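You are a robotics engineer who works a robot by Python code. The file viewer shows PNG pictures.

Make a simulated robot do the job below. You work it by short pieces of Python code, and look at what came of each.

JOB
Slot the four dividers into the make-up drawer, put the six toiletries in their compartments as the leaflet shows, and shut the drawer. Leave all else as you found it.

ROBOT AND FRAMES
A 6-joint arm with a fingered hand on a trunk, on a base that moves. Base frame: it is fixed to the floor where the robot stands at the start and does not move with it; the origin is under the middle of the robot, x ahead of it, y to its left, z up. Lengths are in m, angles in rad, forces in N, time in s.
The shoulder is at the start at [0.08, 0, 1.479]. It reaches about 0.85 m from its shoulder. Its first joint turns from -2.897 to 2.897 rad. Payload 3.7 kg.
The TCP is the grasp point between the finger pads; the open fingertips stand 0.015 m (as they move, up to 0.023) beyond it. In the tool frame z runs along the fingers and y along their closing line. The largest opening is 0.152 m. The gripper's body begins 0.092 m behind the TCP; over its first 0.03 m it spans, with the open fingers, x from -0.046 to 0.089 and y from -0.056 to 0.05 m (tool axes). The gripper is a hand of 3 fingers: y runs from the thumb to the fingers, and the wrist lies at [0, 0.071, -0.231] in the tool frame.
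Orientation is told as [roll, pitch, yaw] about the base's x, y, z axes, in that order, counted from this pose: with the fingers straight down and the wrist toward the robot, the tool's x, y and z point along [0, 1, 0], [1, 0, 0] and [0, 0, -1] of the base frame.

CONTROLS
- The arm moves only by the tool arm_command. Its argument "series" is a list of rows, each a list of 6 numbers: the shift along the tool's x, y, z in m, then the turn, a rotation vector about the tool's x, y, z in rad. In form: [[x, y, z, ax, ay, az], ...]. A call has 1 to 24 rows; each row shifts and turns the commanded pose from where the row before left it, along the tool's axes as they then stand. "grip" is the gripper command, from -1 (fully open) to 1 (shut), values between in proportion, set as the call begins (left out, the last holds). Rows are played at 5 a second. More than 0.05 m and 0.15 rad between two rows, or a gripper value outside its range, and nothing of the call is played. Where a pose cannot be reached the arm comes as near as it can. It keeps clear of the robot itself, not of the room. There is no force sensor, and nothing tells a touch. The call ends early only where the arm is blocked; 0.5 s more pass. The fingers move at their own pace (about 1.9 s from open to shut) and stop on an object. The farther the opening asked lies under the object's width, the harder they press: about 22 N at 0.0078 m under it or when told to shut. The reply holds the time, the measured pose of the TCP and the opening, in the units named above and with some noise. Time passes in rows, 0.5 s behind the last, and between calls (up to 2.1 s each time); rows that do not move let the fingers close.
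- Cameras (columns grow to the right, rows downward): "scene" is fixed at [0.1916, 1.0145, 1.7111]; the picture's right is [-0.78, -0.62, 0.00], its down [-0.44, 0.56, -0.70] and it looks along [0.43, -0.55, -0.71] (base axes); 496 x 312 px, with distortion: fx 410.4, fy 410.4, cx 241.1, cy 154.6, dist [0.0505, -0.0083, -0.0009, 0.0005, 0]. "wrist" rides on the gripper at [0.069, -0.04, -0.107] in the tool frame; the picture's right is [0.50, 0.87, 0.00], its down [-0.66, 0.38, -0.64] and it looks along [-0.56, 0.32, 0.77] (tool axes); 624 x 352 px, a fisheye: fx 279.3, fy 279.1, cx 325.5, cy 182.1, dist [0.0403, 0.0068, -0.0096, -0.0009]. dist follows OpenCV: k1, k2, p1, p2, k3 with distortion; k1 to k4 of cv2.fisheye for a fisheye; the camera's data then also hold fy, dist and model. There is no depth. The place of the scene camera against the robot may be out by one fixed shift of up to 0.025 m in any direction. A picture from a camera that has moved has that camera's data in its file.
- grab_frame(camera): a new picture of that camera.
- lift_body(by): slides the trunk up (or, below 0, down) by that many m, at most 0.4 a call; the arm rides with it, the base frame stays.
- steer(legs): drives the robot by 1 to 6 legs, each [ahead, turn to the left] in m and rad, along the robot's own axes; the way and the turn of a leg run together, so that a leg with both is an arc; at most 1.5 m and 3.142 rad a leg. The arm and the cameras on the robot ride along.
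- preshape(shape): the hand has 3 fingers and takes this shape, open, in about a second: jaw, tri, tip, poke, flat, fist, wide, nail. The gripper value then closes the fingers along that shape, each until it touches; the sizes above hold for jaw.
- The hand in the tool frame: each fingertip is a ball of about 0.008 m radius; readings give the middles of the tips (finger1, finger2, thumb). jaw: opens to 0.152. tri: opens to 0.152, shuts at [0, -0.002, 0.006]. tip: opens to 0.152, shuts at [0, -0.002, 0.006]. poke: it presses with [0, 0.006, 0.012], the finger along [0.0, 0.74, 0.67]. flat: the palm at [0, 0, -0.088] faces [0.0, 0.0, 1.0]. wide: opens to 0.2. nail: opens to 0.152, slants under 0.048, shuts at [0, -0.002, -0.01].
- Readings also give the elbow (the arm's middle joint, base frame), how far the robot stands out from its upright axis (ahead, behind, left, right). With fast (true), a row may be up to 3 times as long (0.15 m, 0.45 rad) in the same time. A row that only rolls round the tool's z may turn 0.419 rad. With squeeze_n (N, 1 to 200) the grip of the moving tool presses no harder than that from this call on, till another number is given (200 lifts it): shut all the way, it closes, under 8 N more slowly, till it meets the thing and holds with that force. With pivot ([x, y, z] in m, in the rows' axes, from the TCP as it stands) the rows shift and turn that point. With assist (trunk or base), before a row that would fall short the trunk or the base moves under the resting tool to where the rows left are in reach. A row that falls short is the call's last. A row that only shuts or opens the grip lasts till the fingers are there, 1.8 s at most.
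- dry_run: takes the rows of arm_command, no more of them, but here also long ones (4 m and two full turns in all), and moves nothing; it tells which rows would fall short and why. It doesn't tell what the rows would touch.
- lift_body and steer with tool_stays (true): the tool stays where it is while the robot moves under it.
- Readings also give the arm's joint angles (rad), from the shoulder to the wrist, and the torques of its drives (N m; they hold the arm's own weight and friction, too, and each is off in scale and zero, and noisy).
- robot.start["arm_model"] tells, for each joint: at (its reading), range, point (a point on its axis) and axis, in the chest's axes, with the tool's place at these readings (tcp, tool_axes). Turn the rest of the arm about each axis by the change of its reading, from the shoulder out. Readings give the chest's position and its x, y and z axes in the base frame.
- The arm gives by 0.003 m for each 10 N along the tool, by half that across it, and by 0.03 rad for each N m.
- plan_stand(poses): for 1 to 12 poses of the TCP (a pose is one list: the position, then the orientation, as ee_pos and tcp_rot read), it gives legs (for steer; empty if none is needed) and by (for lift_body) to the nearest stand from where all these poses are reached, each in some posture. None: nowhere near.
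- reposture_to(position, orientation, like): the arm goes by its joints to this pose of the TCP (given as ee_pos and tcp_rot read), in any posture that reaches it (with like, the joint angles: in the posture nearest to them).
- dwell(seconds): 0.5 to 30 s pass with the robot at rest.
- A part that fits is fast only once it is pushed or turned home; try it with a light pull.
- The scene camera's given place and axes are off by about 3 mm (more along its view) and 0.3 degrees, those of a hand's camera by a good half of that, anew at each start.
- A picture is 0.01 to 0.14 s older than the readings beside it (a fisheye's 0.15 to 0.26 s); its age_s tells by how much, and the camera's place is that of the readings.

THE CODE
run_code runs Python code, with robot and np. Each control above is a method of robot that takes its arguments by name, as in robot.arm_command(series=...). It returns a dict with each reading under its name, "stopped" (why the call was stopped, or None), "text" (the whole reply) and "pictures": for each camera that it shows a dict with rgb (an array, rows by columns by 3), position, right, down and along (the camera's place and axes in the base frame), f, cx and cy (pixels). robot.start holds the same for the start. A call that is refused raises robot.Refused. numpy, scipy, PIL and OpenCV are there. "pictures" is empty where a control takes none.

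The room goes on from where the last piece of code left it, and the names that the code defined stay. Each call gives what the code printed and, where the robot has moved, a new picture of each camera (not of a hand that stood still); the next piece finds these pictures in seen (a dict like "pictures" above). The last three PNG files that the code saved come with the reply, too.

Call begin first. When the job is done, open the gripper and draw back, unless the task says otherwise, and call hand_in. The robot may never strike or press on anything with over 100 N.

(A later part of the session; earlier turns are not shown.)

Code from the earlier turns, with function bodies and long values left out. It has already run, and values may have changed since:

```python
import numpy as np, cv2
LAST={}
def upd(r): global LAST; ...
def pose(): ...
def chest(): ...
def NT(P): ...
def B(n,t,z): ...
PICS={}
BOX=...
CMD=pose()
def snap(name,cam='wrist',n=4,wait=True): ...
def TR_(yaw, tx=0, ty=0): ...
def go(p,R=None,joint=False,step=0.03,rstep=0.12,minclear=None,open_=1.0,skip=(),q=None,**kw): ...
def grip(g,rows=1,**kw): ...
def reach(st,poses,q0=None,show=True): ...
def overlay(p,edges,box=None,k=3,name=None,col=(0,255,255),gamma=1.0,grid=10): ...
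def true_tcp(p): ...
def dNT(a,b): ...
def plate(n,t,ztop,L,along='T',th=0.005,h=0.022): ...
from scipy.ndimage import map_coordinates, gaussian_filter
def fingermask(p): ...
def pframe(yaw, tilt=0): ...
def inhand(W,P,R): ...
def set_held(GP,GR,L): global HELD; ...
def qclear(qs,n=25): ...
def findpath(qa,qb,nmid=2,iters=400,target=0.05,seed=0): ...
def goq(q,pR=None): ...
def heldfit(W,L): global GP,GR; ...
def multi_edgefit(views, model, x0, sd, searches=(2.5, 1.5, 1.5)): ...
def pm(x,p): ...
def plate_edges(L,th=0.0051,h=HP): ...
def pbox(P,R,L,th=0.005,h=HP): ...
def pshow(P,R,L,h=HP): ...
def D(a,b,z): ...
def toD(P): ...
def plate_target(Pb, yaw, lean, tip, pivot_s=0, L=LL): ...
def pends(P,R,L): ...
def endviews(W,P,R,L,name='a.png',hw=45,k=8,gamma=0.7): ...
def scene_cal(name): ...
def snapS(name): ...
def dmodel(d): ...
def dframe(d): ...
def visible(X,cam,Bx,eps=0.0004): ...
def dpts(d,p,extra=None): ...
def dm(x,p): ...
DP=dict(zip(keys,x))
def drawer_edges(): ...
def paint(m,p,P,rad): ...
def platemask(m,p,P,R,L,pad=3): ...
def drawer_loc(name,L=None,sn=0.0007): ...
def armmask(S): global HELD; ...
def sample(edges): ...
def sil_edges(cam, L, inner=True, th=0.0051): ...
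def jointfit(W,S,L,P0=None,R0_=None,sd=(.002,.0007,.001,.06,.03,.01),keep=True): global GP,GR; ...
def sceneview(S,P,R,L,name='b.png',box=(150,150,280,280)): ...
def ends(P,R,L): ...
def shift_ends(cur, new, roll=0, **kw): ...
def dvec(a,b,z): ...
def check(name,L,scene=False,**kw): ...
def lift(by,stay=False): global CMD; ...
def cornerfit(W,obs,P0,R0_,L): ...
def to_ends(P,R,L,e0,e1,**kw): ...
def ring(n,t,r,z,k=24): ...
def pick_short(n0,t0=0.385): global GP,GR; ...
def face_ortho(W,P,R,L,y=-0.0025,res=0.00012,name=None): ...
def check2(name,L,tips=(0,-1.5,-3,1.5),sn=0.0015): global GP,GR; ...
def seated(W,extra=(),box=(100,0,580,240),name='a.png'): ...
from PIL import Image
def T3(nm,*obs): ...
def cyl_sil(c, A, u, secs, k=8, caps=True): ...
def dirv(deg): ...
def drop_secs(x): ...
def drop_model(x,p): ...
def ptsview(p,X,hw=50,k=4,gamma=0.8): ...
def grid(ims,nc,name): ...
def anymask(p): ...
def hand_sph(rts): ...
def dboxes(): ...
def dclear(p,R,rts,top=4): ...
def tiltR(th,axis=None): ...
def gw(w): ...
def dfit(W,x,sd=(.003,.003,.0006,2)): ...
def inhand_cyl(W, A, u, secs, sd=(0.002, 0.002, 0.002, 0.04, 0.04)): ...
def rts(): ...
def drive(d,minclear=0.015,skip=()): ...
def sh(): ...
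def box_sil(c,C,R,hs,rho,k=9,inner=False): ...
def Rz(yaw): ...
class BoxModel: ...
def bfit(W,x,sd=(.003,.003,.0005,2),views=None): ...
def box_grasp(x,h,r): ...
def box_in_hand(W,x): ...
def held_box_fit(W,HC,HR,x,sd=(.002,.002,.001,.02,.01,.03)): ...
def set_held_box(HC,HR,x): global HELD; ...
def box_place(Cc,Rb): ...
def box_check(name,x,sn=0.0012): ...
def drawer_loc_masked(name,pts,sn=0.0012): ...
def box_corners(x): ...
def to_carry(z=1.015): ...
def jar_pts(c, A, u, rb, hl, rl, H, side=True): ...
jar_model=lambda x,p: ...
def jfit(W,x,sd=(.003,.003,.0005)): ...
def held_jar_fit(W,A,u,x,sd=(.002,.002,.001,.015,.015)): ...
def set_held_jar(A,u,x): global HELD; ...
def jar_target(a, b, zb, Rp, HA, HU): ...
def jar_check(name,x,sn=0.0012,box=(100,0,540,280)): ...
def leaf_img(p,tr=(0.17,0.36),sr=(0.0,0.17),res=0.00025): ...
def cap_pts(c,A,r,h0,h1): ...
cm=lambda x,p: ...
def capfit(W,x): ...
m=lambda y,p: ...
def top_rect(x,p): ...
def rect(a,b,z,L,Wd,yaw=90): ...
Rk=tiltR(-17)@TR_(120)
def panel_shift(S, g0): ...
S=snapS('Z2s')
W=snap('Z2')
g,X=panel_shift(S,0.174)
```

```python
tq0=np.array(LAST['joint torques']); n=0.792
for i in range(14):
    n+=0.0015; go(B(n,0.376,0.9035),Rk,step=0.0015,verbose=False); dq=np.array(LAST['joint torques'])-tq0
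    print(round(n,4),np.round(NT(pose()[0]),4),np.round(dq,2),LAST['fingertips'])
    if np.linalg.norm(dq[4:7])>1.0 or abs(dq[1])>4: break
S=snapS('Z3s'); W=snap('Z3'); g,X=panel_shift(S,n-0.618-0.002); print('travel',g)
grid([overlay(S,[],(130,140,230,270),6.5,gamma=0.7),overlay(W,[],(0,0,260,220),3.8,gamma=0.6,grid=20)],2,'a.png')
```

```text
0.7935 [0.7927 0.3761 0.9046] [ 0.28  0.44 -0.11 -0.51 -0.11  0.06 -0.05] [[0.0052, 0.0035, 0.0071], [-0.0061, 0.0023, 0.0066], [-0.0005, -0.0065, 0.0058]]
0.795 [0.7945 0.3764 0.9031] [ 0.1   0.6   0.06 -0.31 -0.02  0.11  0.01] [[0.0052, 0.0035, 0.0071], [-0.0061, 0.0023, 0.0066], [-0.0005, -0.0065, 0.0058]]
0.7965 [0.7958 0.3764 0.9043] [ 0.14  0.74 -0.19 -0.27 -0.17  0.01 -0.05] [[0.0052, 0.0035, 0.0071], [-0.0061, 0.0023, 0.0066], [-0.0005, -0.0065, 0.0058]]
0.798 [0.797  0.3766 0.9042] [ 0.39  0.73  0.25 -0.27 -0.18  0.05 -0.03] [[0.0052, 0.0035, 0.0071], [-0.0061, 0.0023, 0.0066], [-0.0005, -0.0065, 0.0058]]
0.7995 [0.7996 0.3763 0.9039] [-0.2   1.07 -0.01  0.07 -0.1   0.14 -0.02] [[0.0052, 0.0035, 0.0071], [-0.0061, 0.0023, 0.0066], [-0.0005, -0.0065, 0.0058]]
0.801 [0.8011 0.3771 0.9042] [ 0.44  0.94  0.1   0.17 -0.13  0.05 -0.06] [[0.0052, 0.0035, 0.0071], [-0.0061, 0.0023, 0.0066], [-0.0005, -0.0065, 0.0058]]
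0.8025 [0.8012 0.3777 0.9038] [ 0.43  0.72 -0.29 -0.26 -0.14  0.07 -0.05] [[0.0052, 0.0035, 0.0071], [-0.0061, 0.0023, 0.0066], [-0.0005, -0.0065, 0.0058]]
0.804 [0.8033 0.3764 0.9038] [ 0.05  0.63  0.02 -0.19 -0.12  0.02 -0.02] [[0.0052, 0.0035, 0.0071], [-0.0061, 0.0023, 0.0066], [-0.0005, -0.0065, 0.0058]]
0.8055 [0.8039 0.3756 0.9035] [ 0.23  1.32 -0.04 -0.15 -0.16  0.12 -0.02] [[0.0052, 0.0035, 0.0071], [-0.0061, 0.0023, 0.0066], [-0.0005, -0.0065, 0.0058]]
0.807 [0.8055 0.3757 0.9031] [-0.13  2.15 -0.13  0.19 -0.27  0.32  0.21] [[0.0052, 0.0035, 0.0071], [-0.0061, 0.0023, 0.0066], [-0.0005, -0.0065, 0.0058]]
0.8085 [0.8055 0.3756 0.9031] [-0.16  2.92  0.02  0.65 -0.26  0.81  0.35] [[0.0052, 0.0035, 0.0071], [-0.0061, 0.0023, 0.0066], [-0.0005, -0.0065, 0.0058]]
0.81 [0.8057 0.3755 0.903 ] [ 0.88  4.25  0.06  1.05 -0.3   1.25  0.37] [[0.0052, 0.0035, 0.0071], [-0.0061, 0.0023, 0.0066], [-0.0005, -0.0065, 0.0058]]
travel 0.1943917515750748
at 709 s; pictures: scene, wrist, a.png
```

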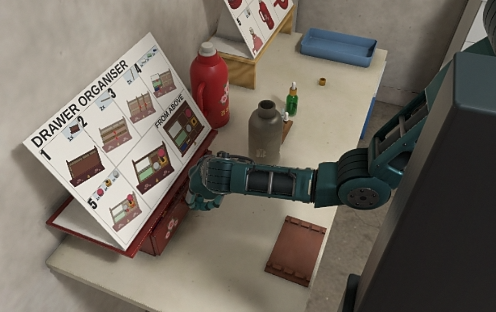

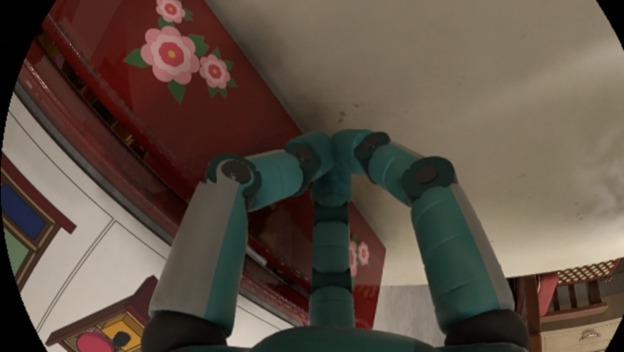

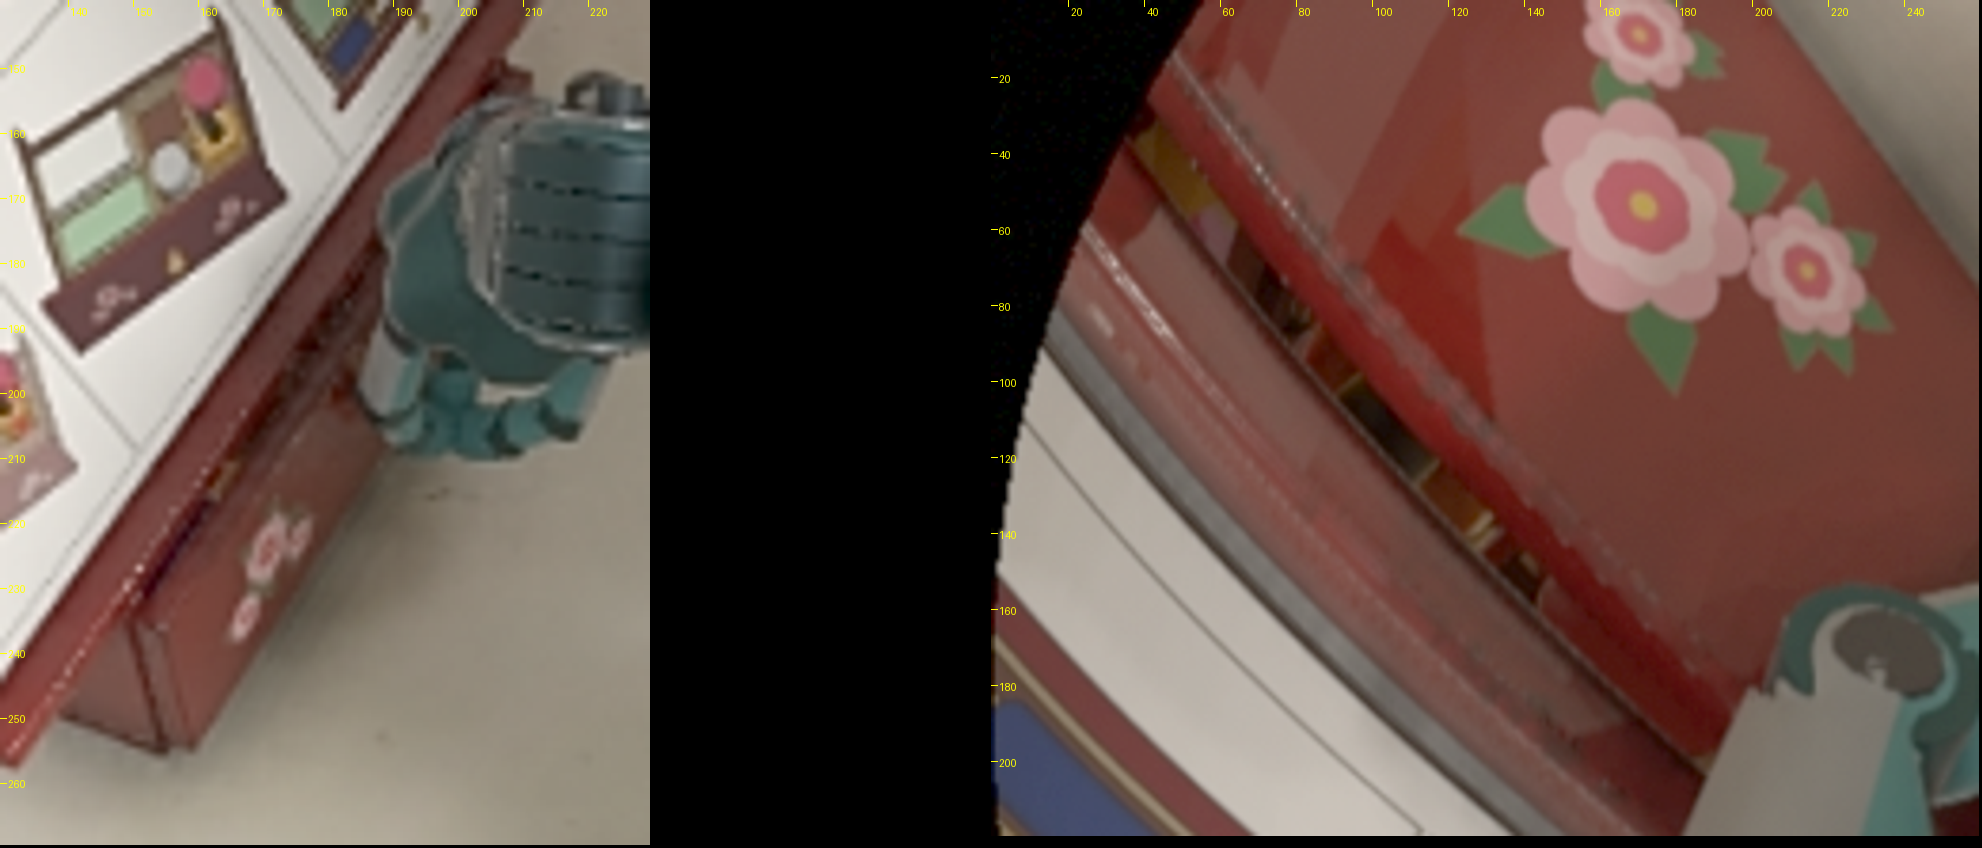

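```python
go(B(0.795,0.376,0.9035),Rk,step=0.003)
go(B(0.73,0.376,0.915),Rk,step=0.015)
go(B(0.66,0.39,1.0),TR_(120),step=0.025)
grip(-1.0,squeeze_n=200)
upd(robot.dwell(seconds=2))
S=snapS('Z4s'); W=snap('Z4'); g,X=panel_shift(S,0.187); print('travel',g)
st0=robot.start['pictures']['scene']['rgb']
a=Image.fromarray(st0).resize((992,624),Image.BICUBIC); b=Image.fromarray(S['rgb']).resize((992,624),Image.BICUBIC)
df=np.abs(gaussian_filter(st0.astype(float),(0.7,0.7,0))-gaussian_filter(S['rgb'].astype(float),(0.7,0.7,0))).max(2); c=Image.fromarray(np.clip(df*4,0,255).astype(np.uint8)).convert('RGB').resize((992,624),Image.BICUBIC)
grid([a,b,c,overlay(S,[],(120,140,250,270),4.8,gamma=0.7)],2,'a.png')
```

```text
t 709.9 NT [797.  377.7 906.1] w 0.0 q [-1.72  0.27  0.    1.27 -0.8  -1.13 -1.59] errNT [1.9 1.6 2.6] [ 0.28 -0.18 -0.07]
t 711.3 NT [730.7 377.8 916.8] w 0.0 q [-1.76  0.07  0.    1.59 -0.78 -1.23 -1.65] errNT [0.6 1.9 1.8] [ 0.28 -0.18 -0.07]
t 712.8 NT [ 661.5  390.2 1000.6] w 0.0 q [-1.8   0.11  0.    1.94 -0.69 -1.78 -2.06] errNT [1.5 0.2 0.6] [ 0.21 -0.14  0.05]
grip -1.0 w 0.1519 [[0.0728, 0.0417, 0.0059], [-0.0737, 0.0415, 0.0062], [-0.0005, -0.0851, 0.0066]] None
travel 0.1855859033478055
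at 717 s; pictures: scene, wrist, a.png
```

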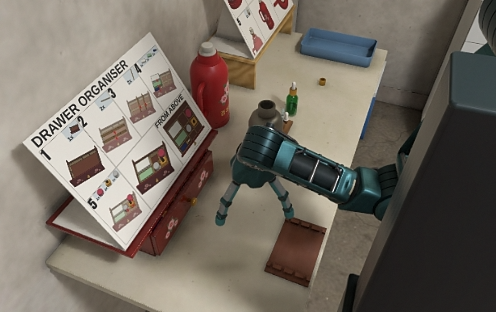

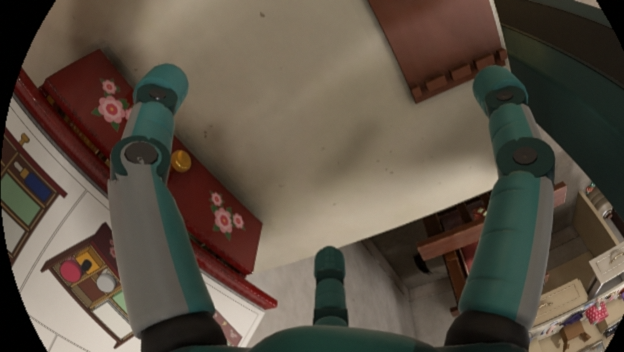

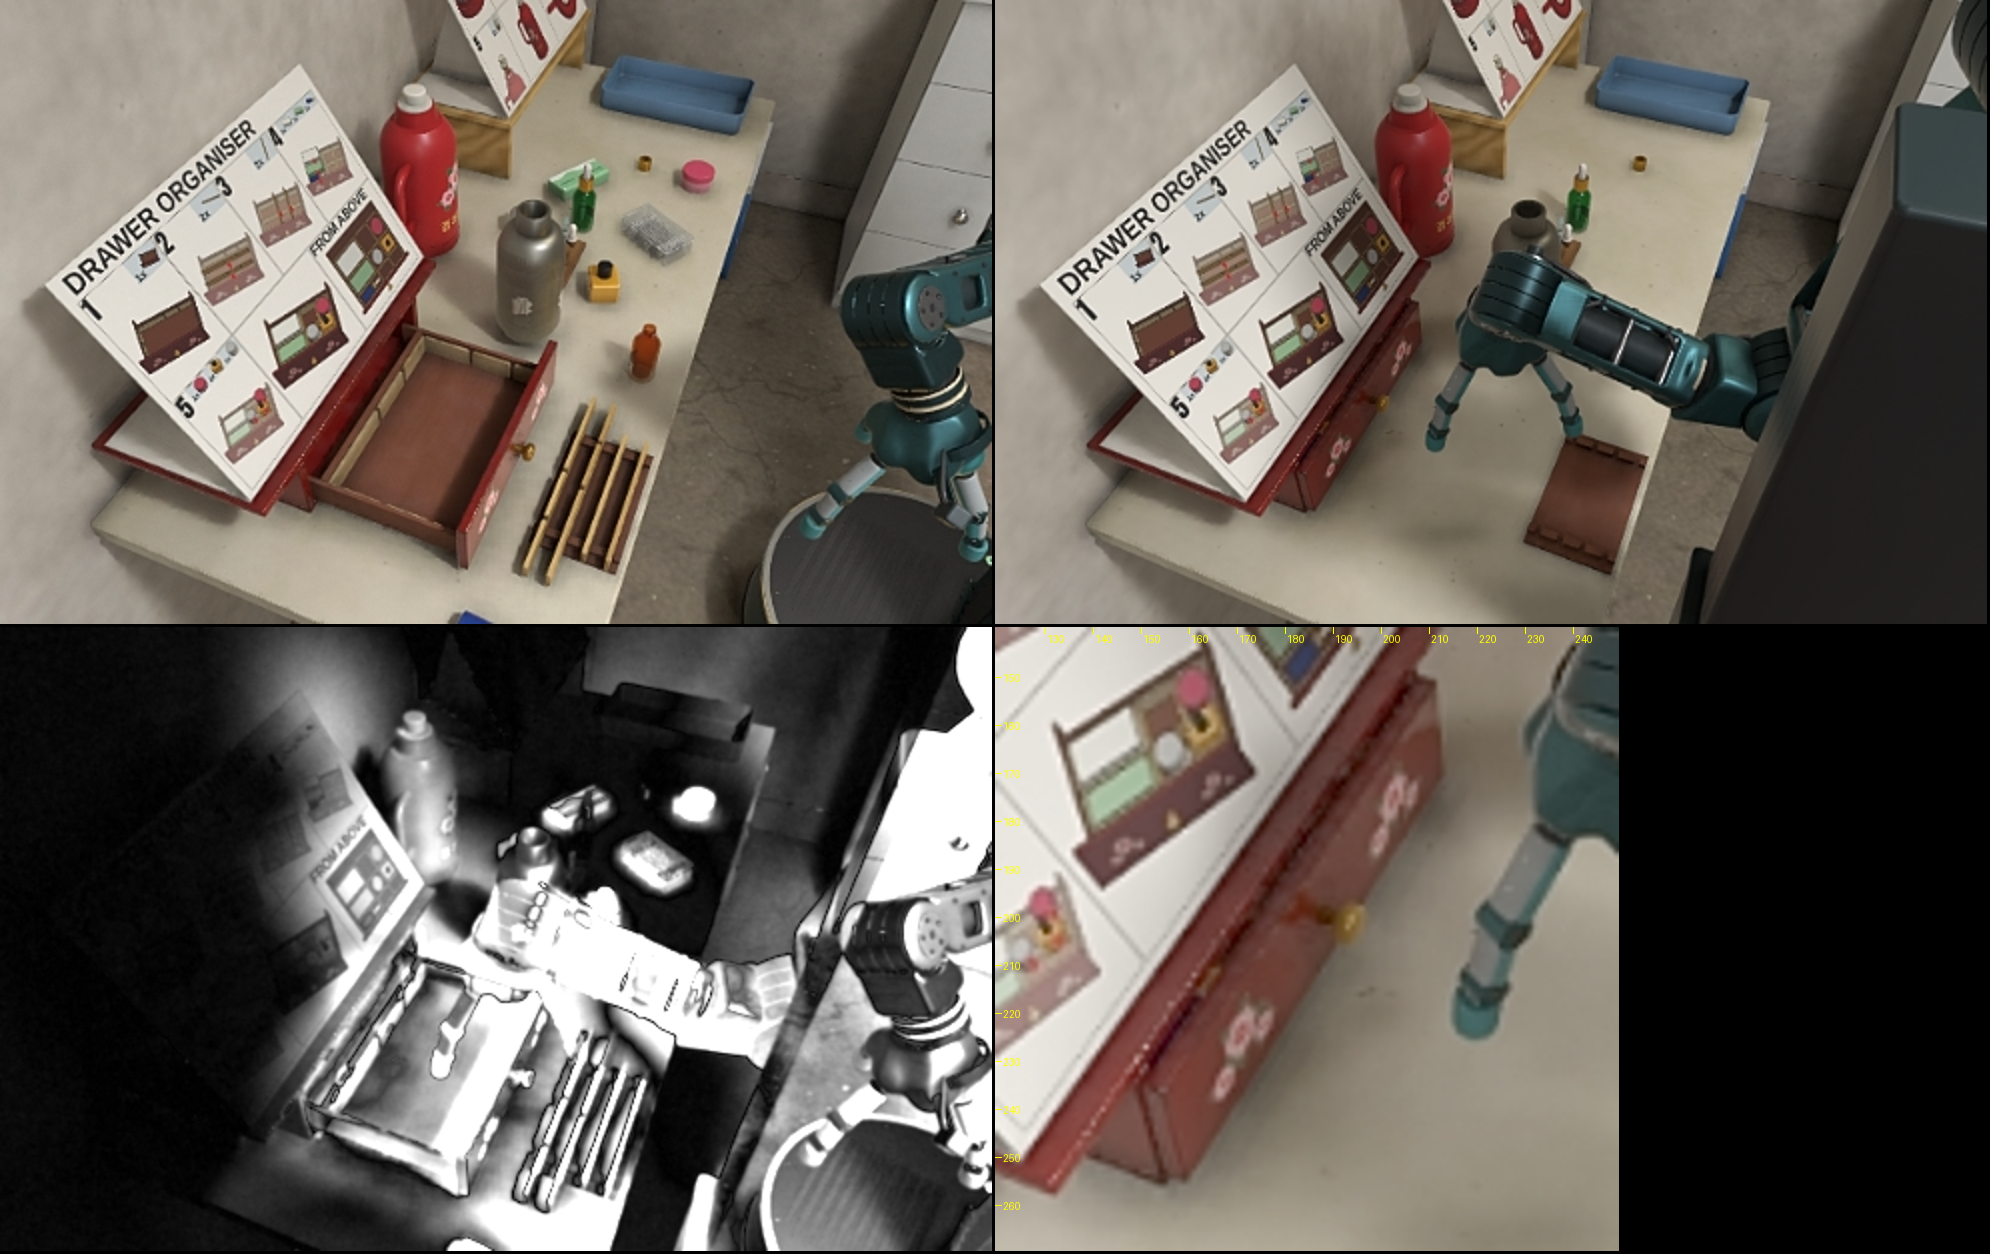

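```python
BOX.pop('front'); BOX.pop('knob'); BOX.pop('drawer'); BOX['shut']=(0.815,0.86,0.229,0.525,0.938)
go(B(0.63,0.36,1.03),TR_(125),minclear=0.02)
drive(-0.22)
S=snapS('Z5s'); g,X=panel_shift(S,0.187); print('travel',g)
box=(190,40,400,300); k=3.6
grid([Image.fromarray(st0).crop(box).resize((int(210*k),int(260*k)),Image.BICUBIC),Image.fromarray(S['rgb']).crop(box).resize((int(210*k),int(260*k)),Image.BICUBIC)],2,'a.png')
```

```text
t 717.5 NT [ 630.8  360.5 1030.7] w 0.1519 q [-1.72  0.03  0.    2.17 -0.64 -1.81 -2.26] errNT [0.8 0.5 0.7] [ 0.4  -0.28 -0.08]
drive clearance ('flask', 0.093)
base NT [0.303 0.667] head(table) deg -87.8 chest [0.3054 0.6686 1.478 ] tcp [0.6243 0.5847 1.0303]
[-1.72  0.03  0.    2.16 -0.65 -1.81 -2.26]
travel 0.18576928595831654
at 720 s; pictures: scene, wrist, a.png
```

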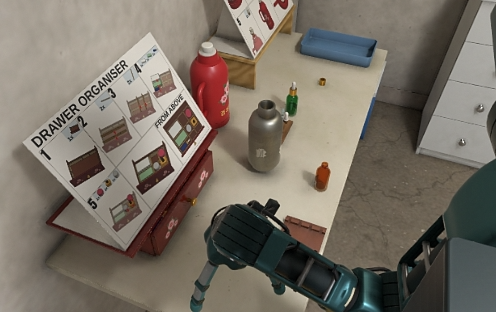

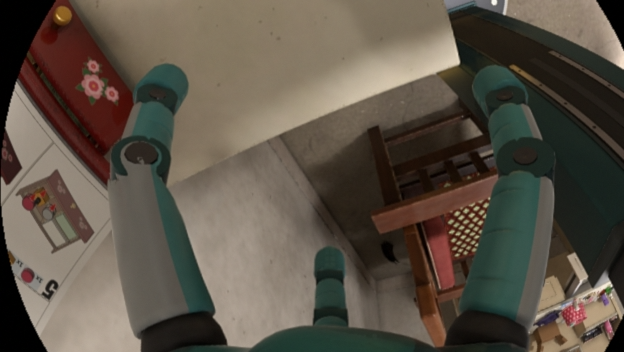

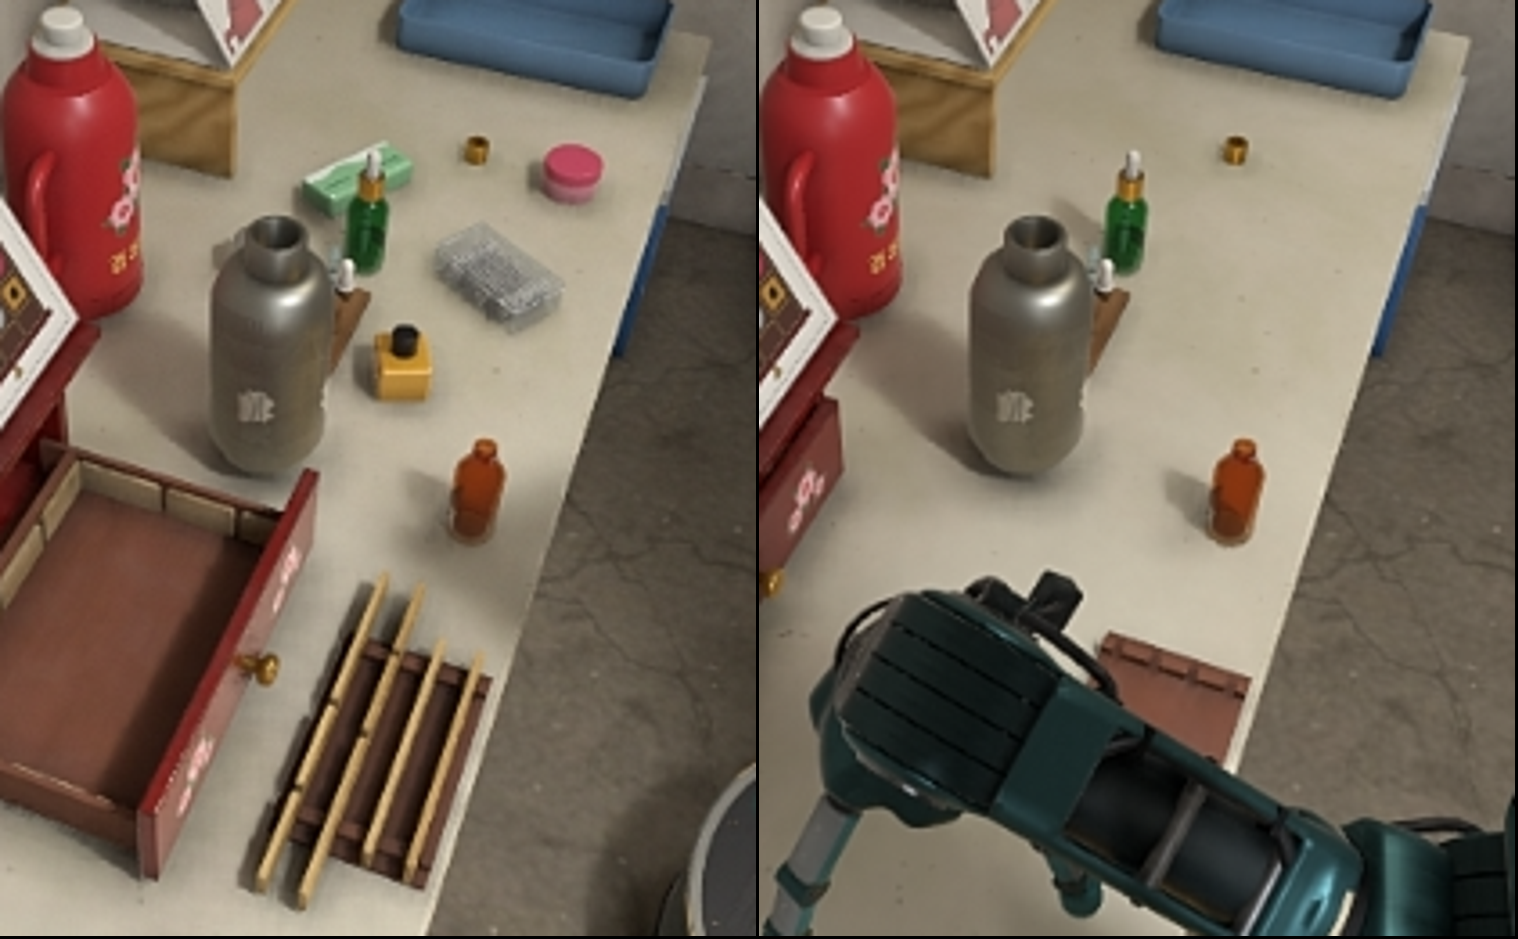

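Request:
hand_in()

```text
Handed in.
```

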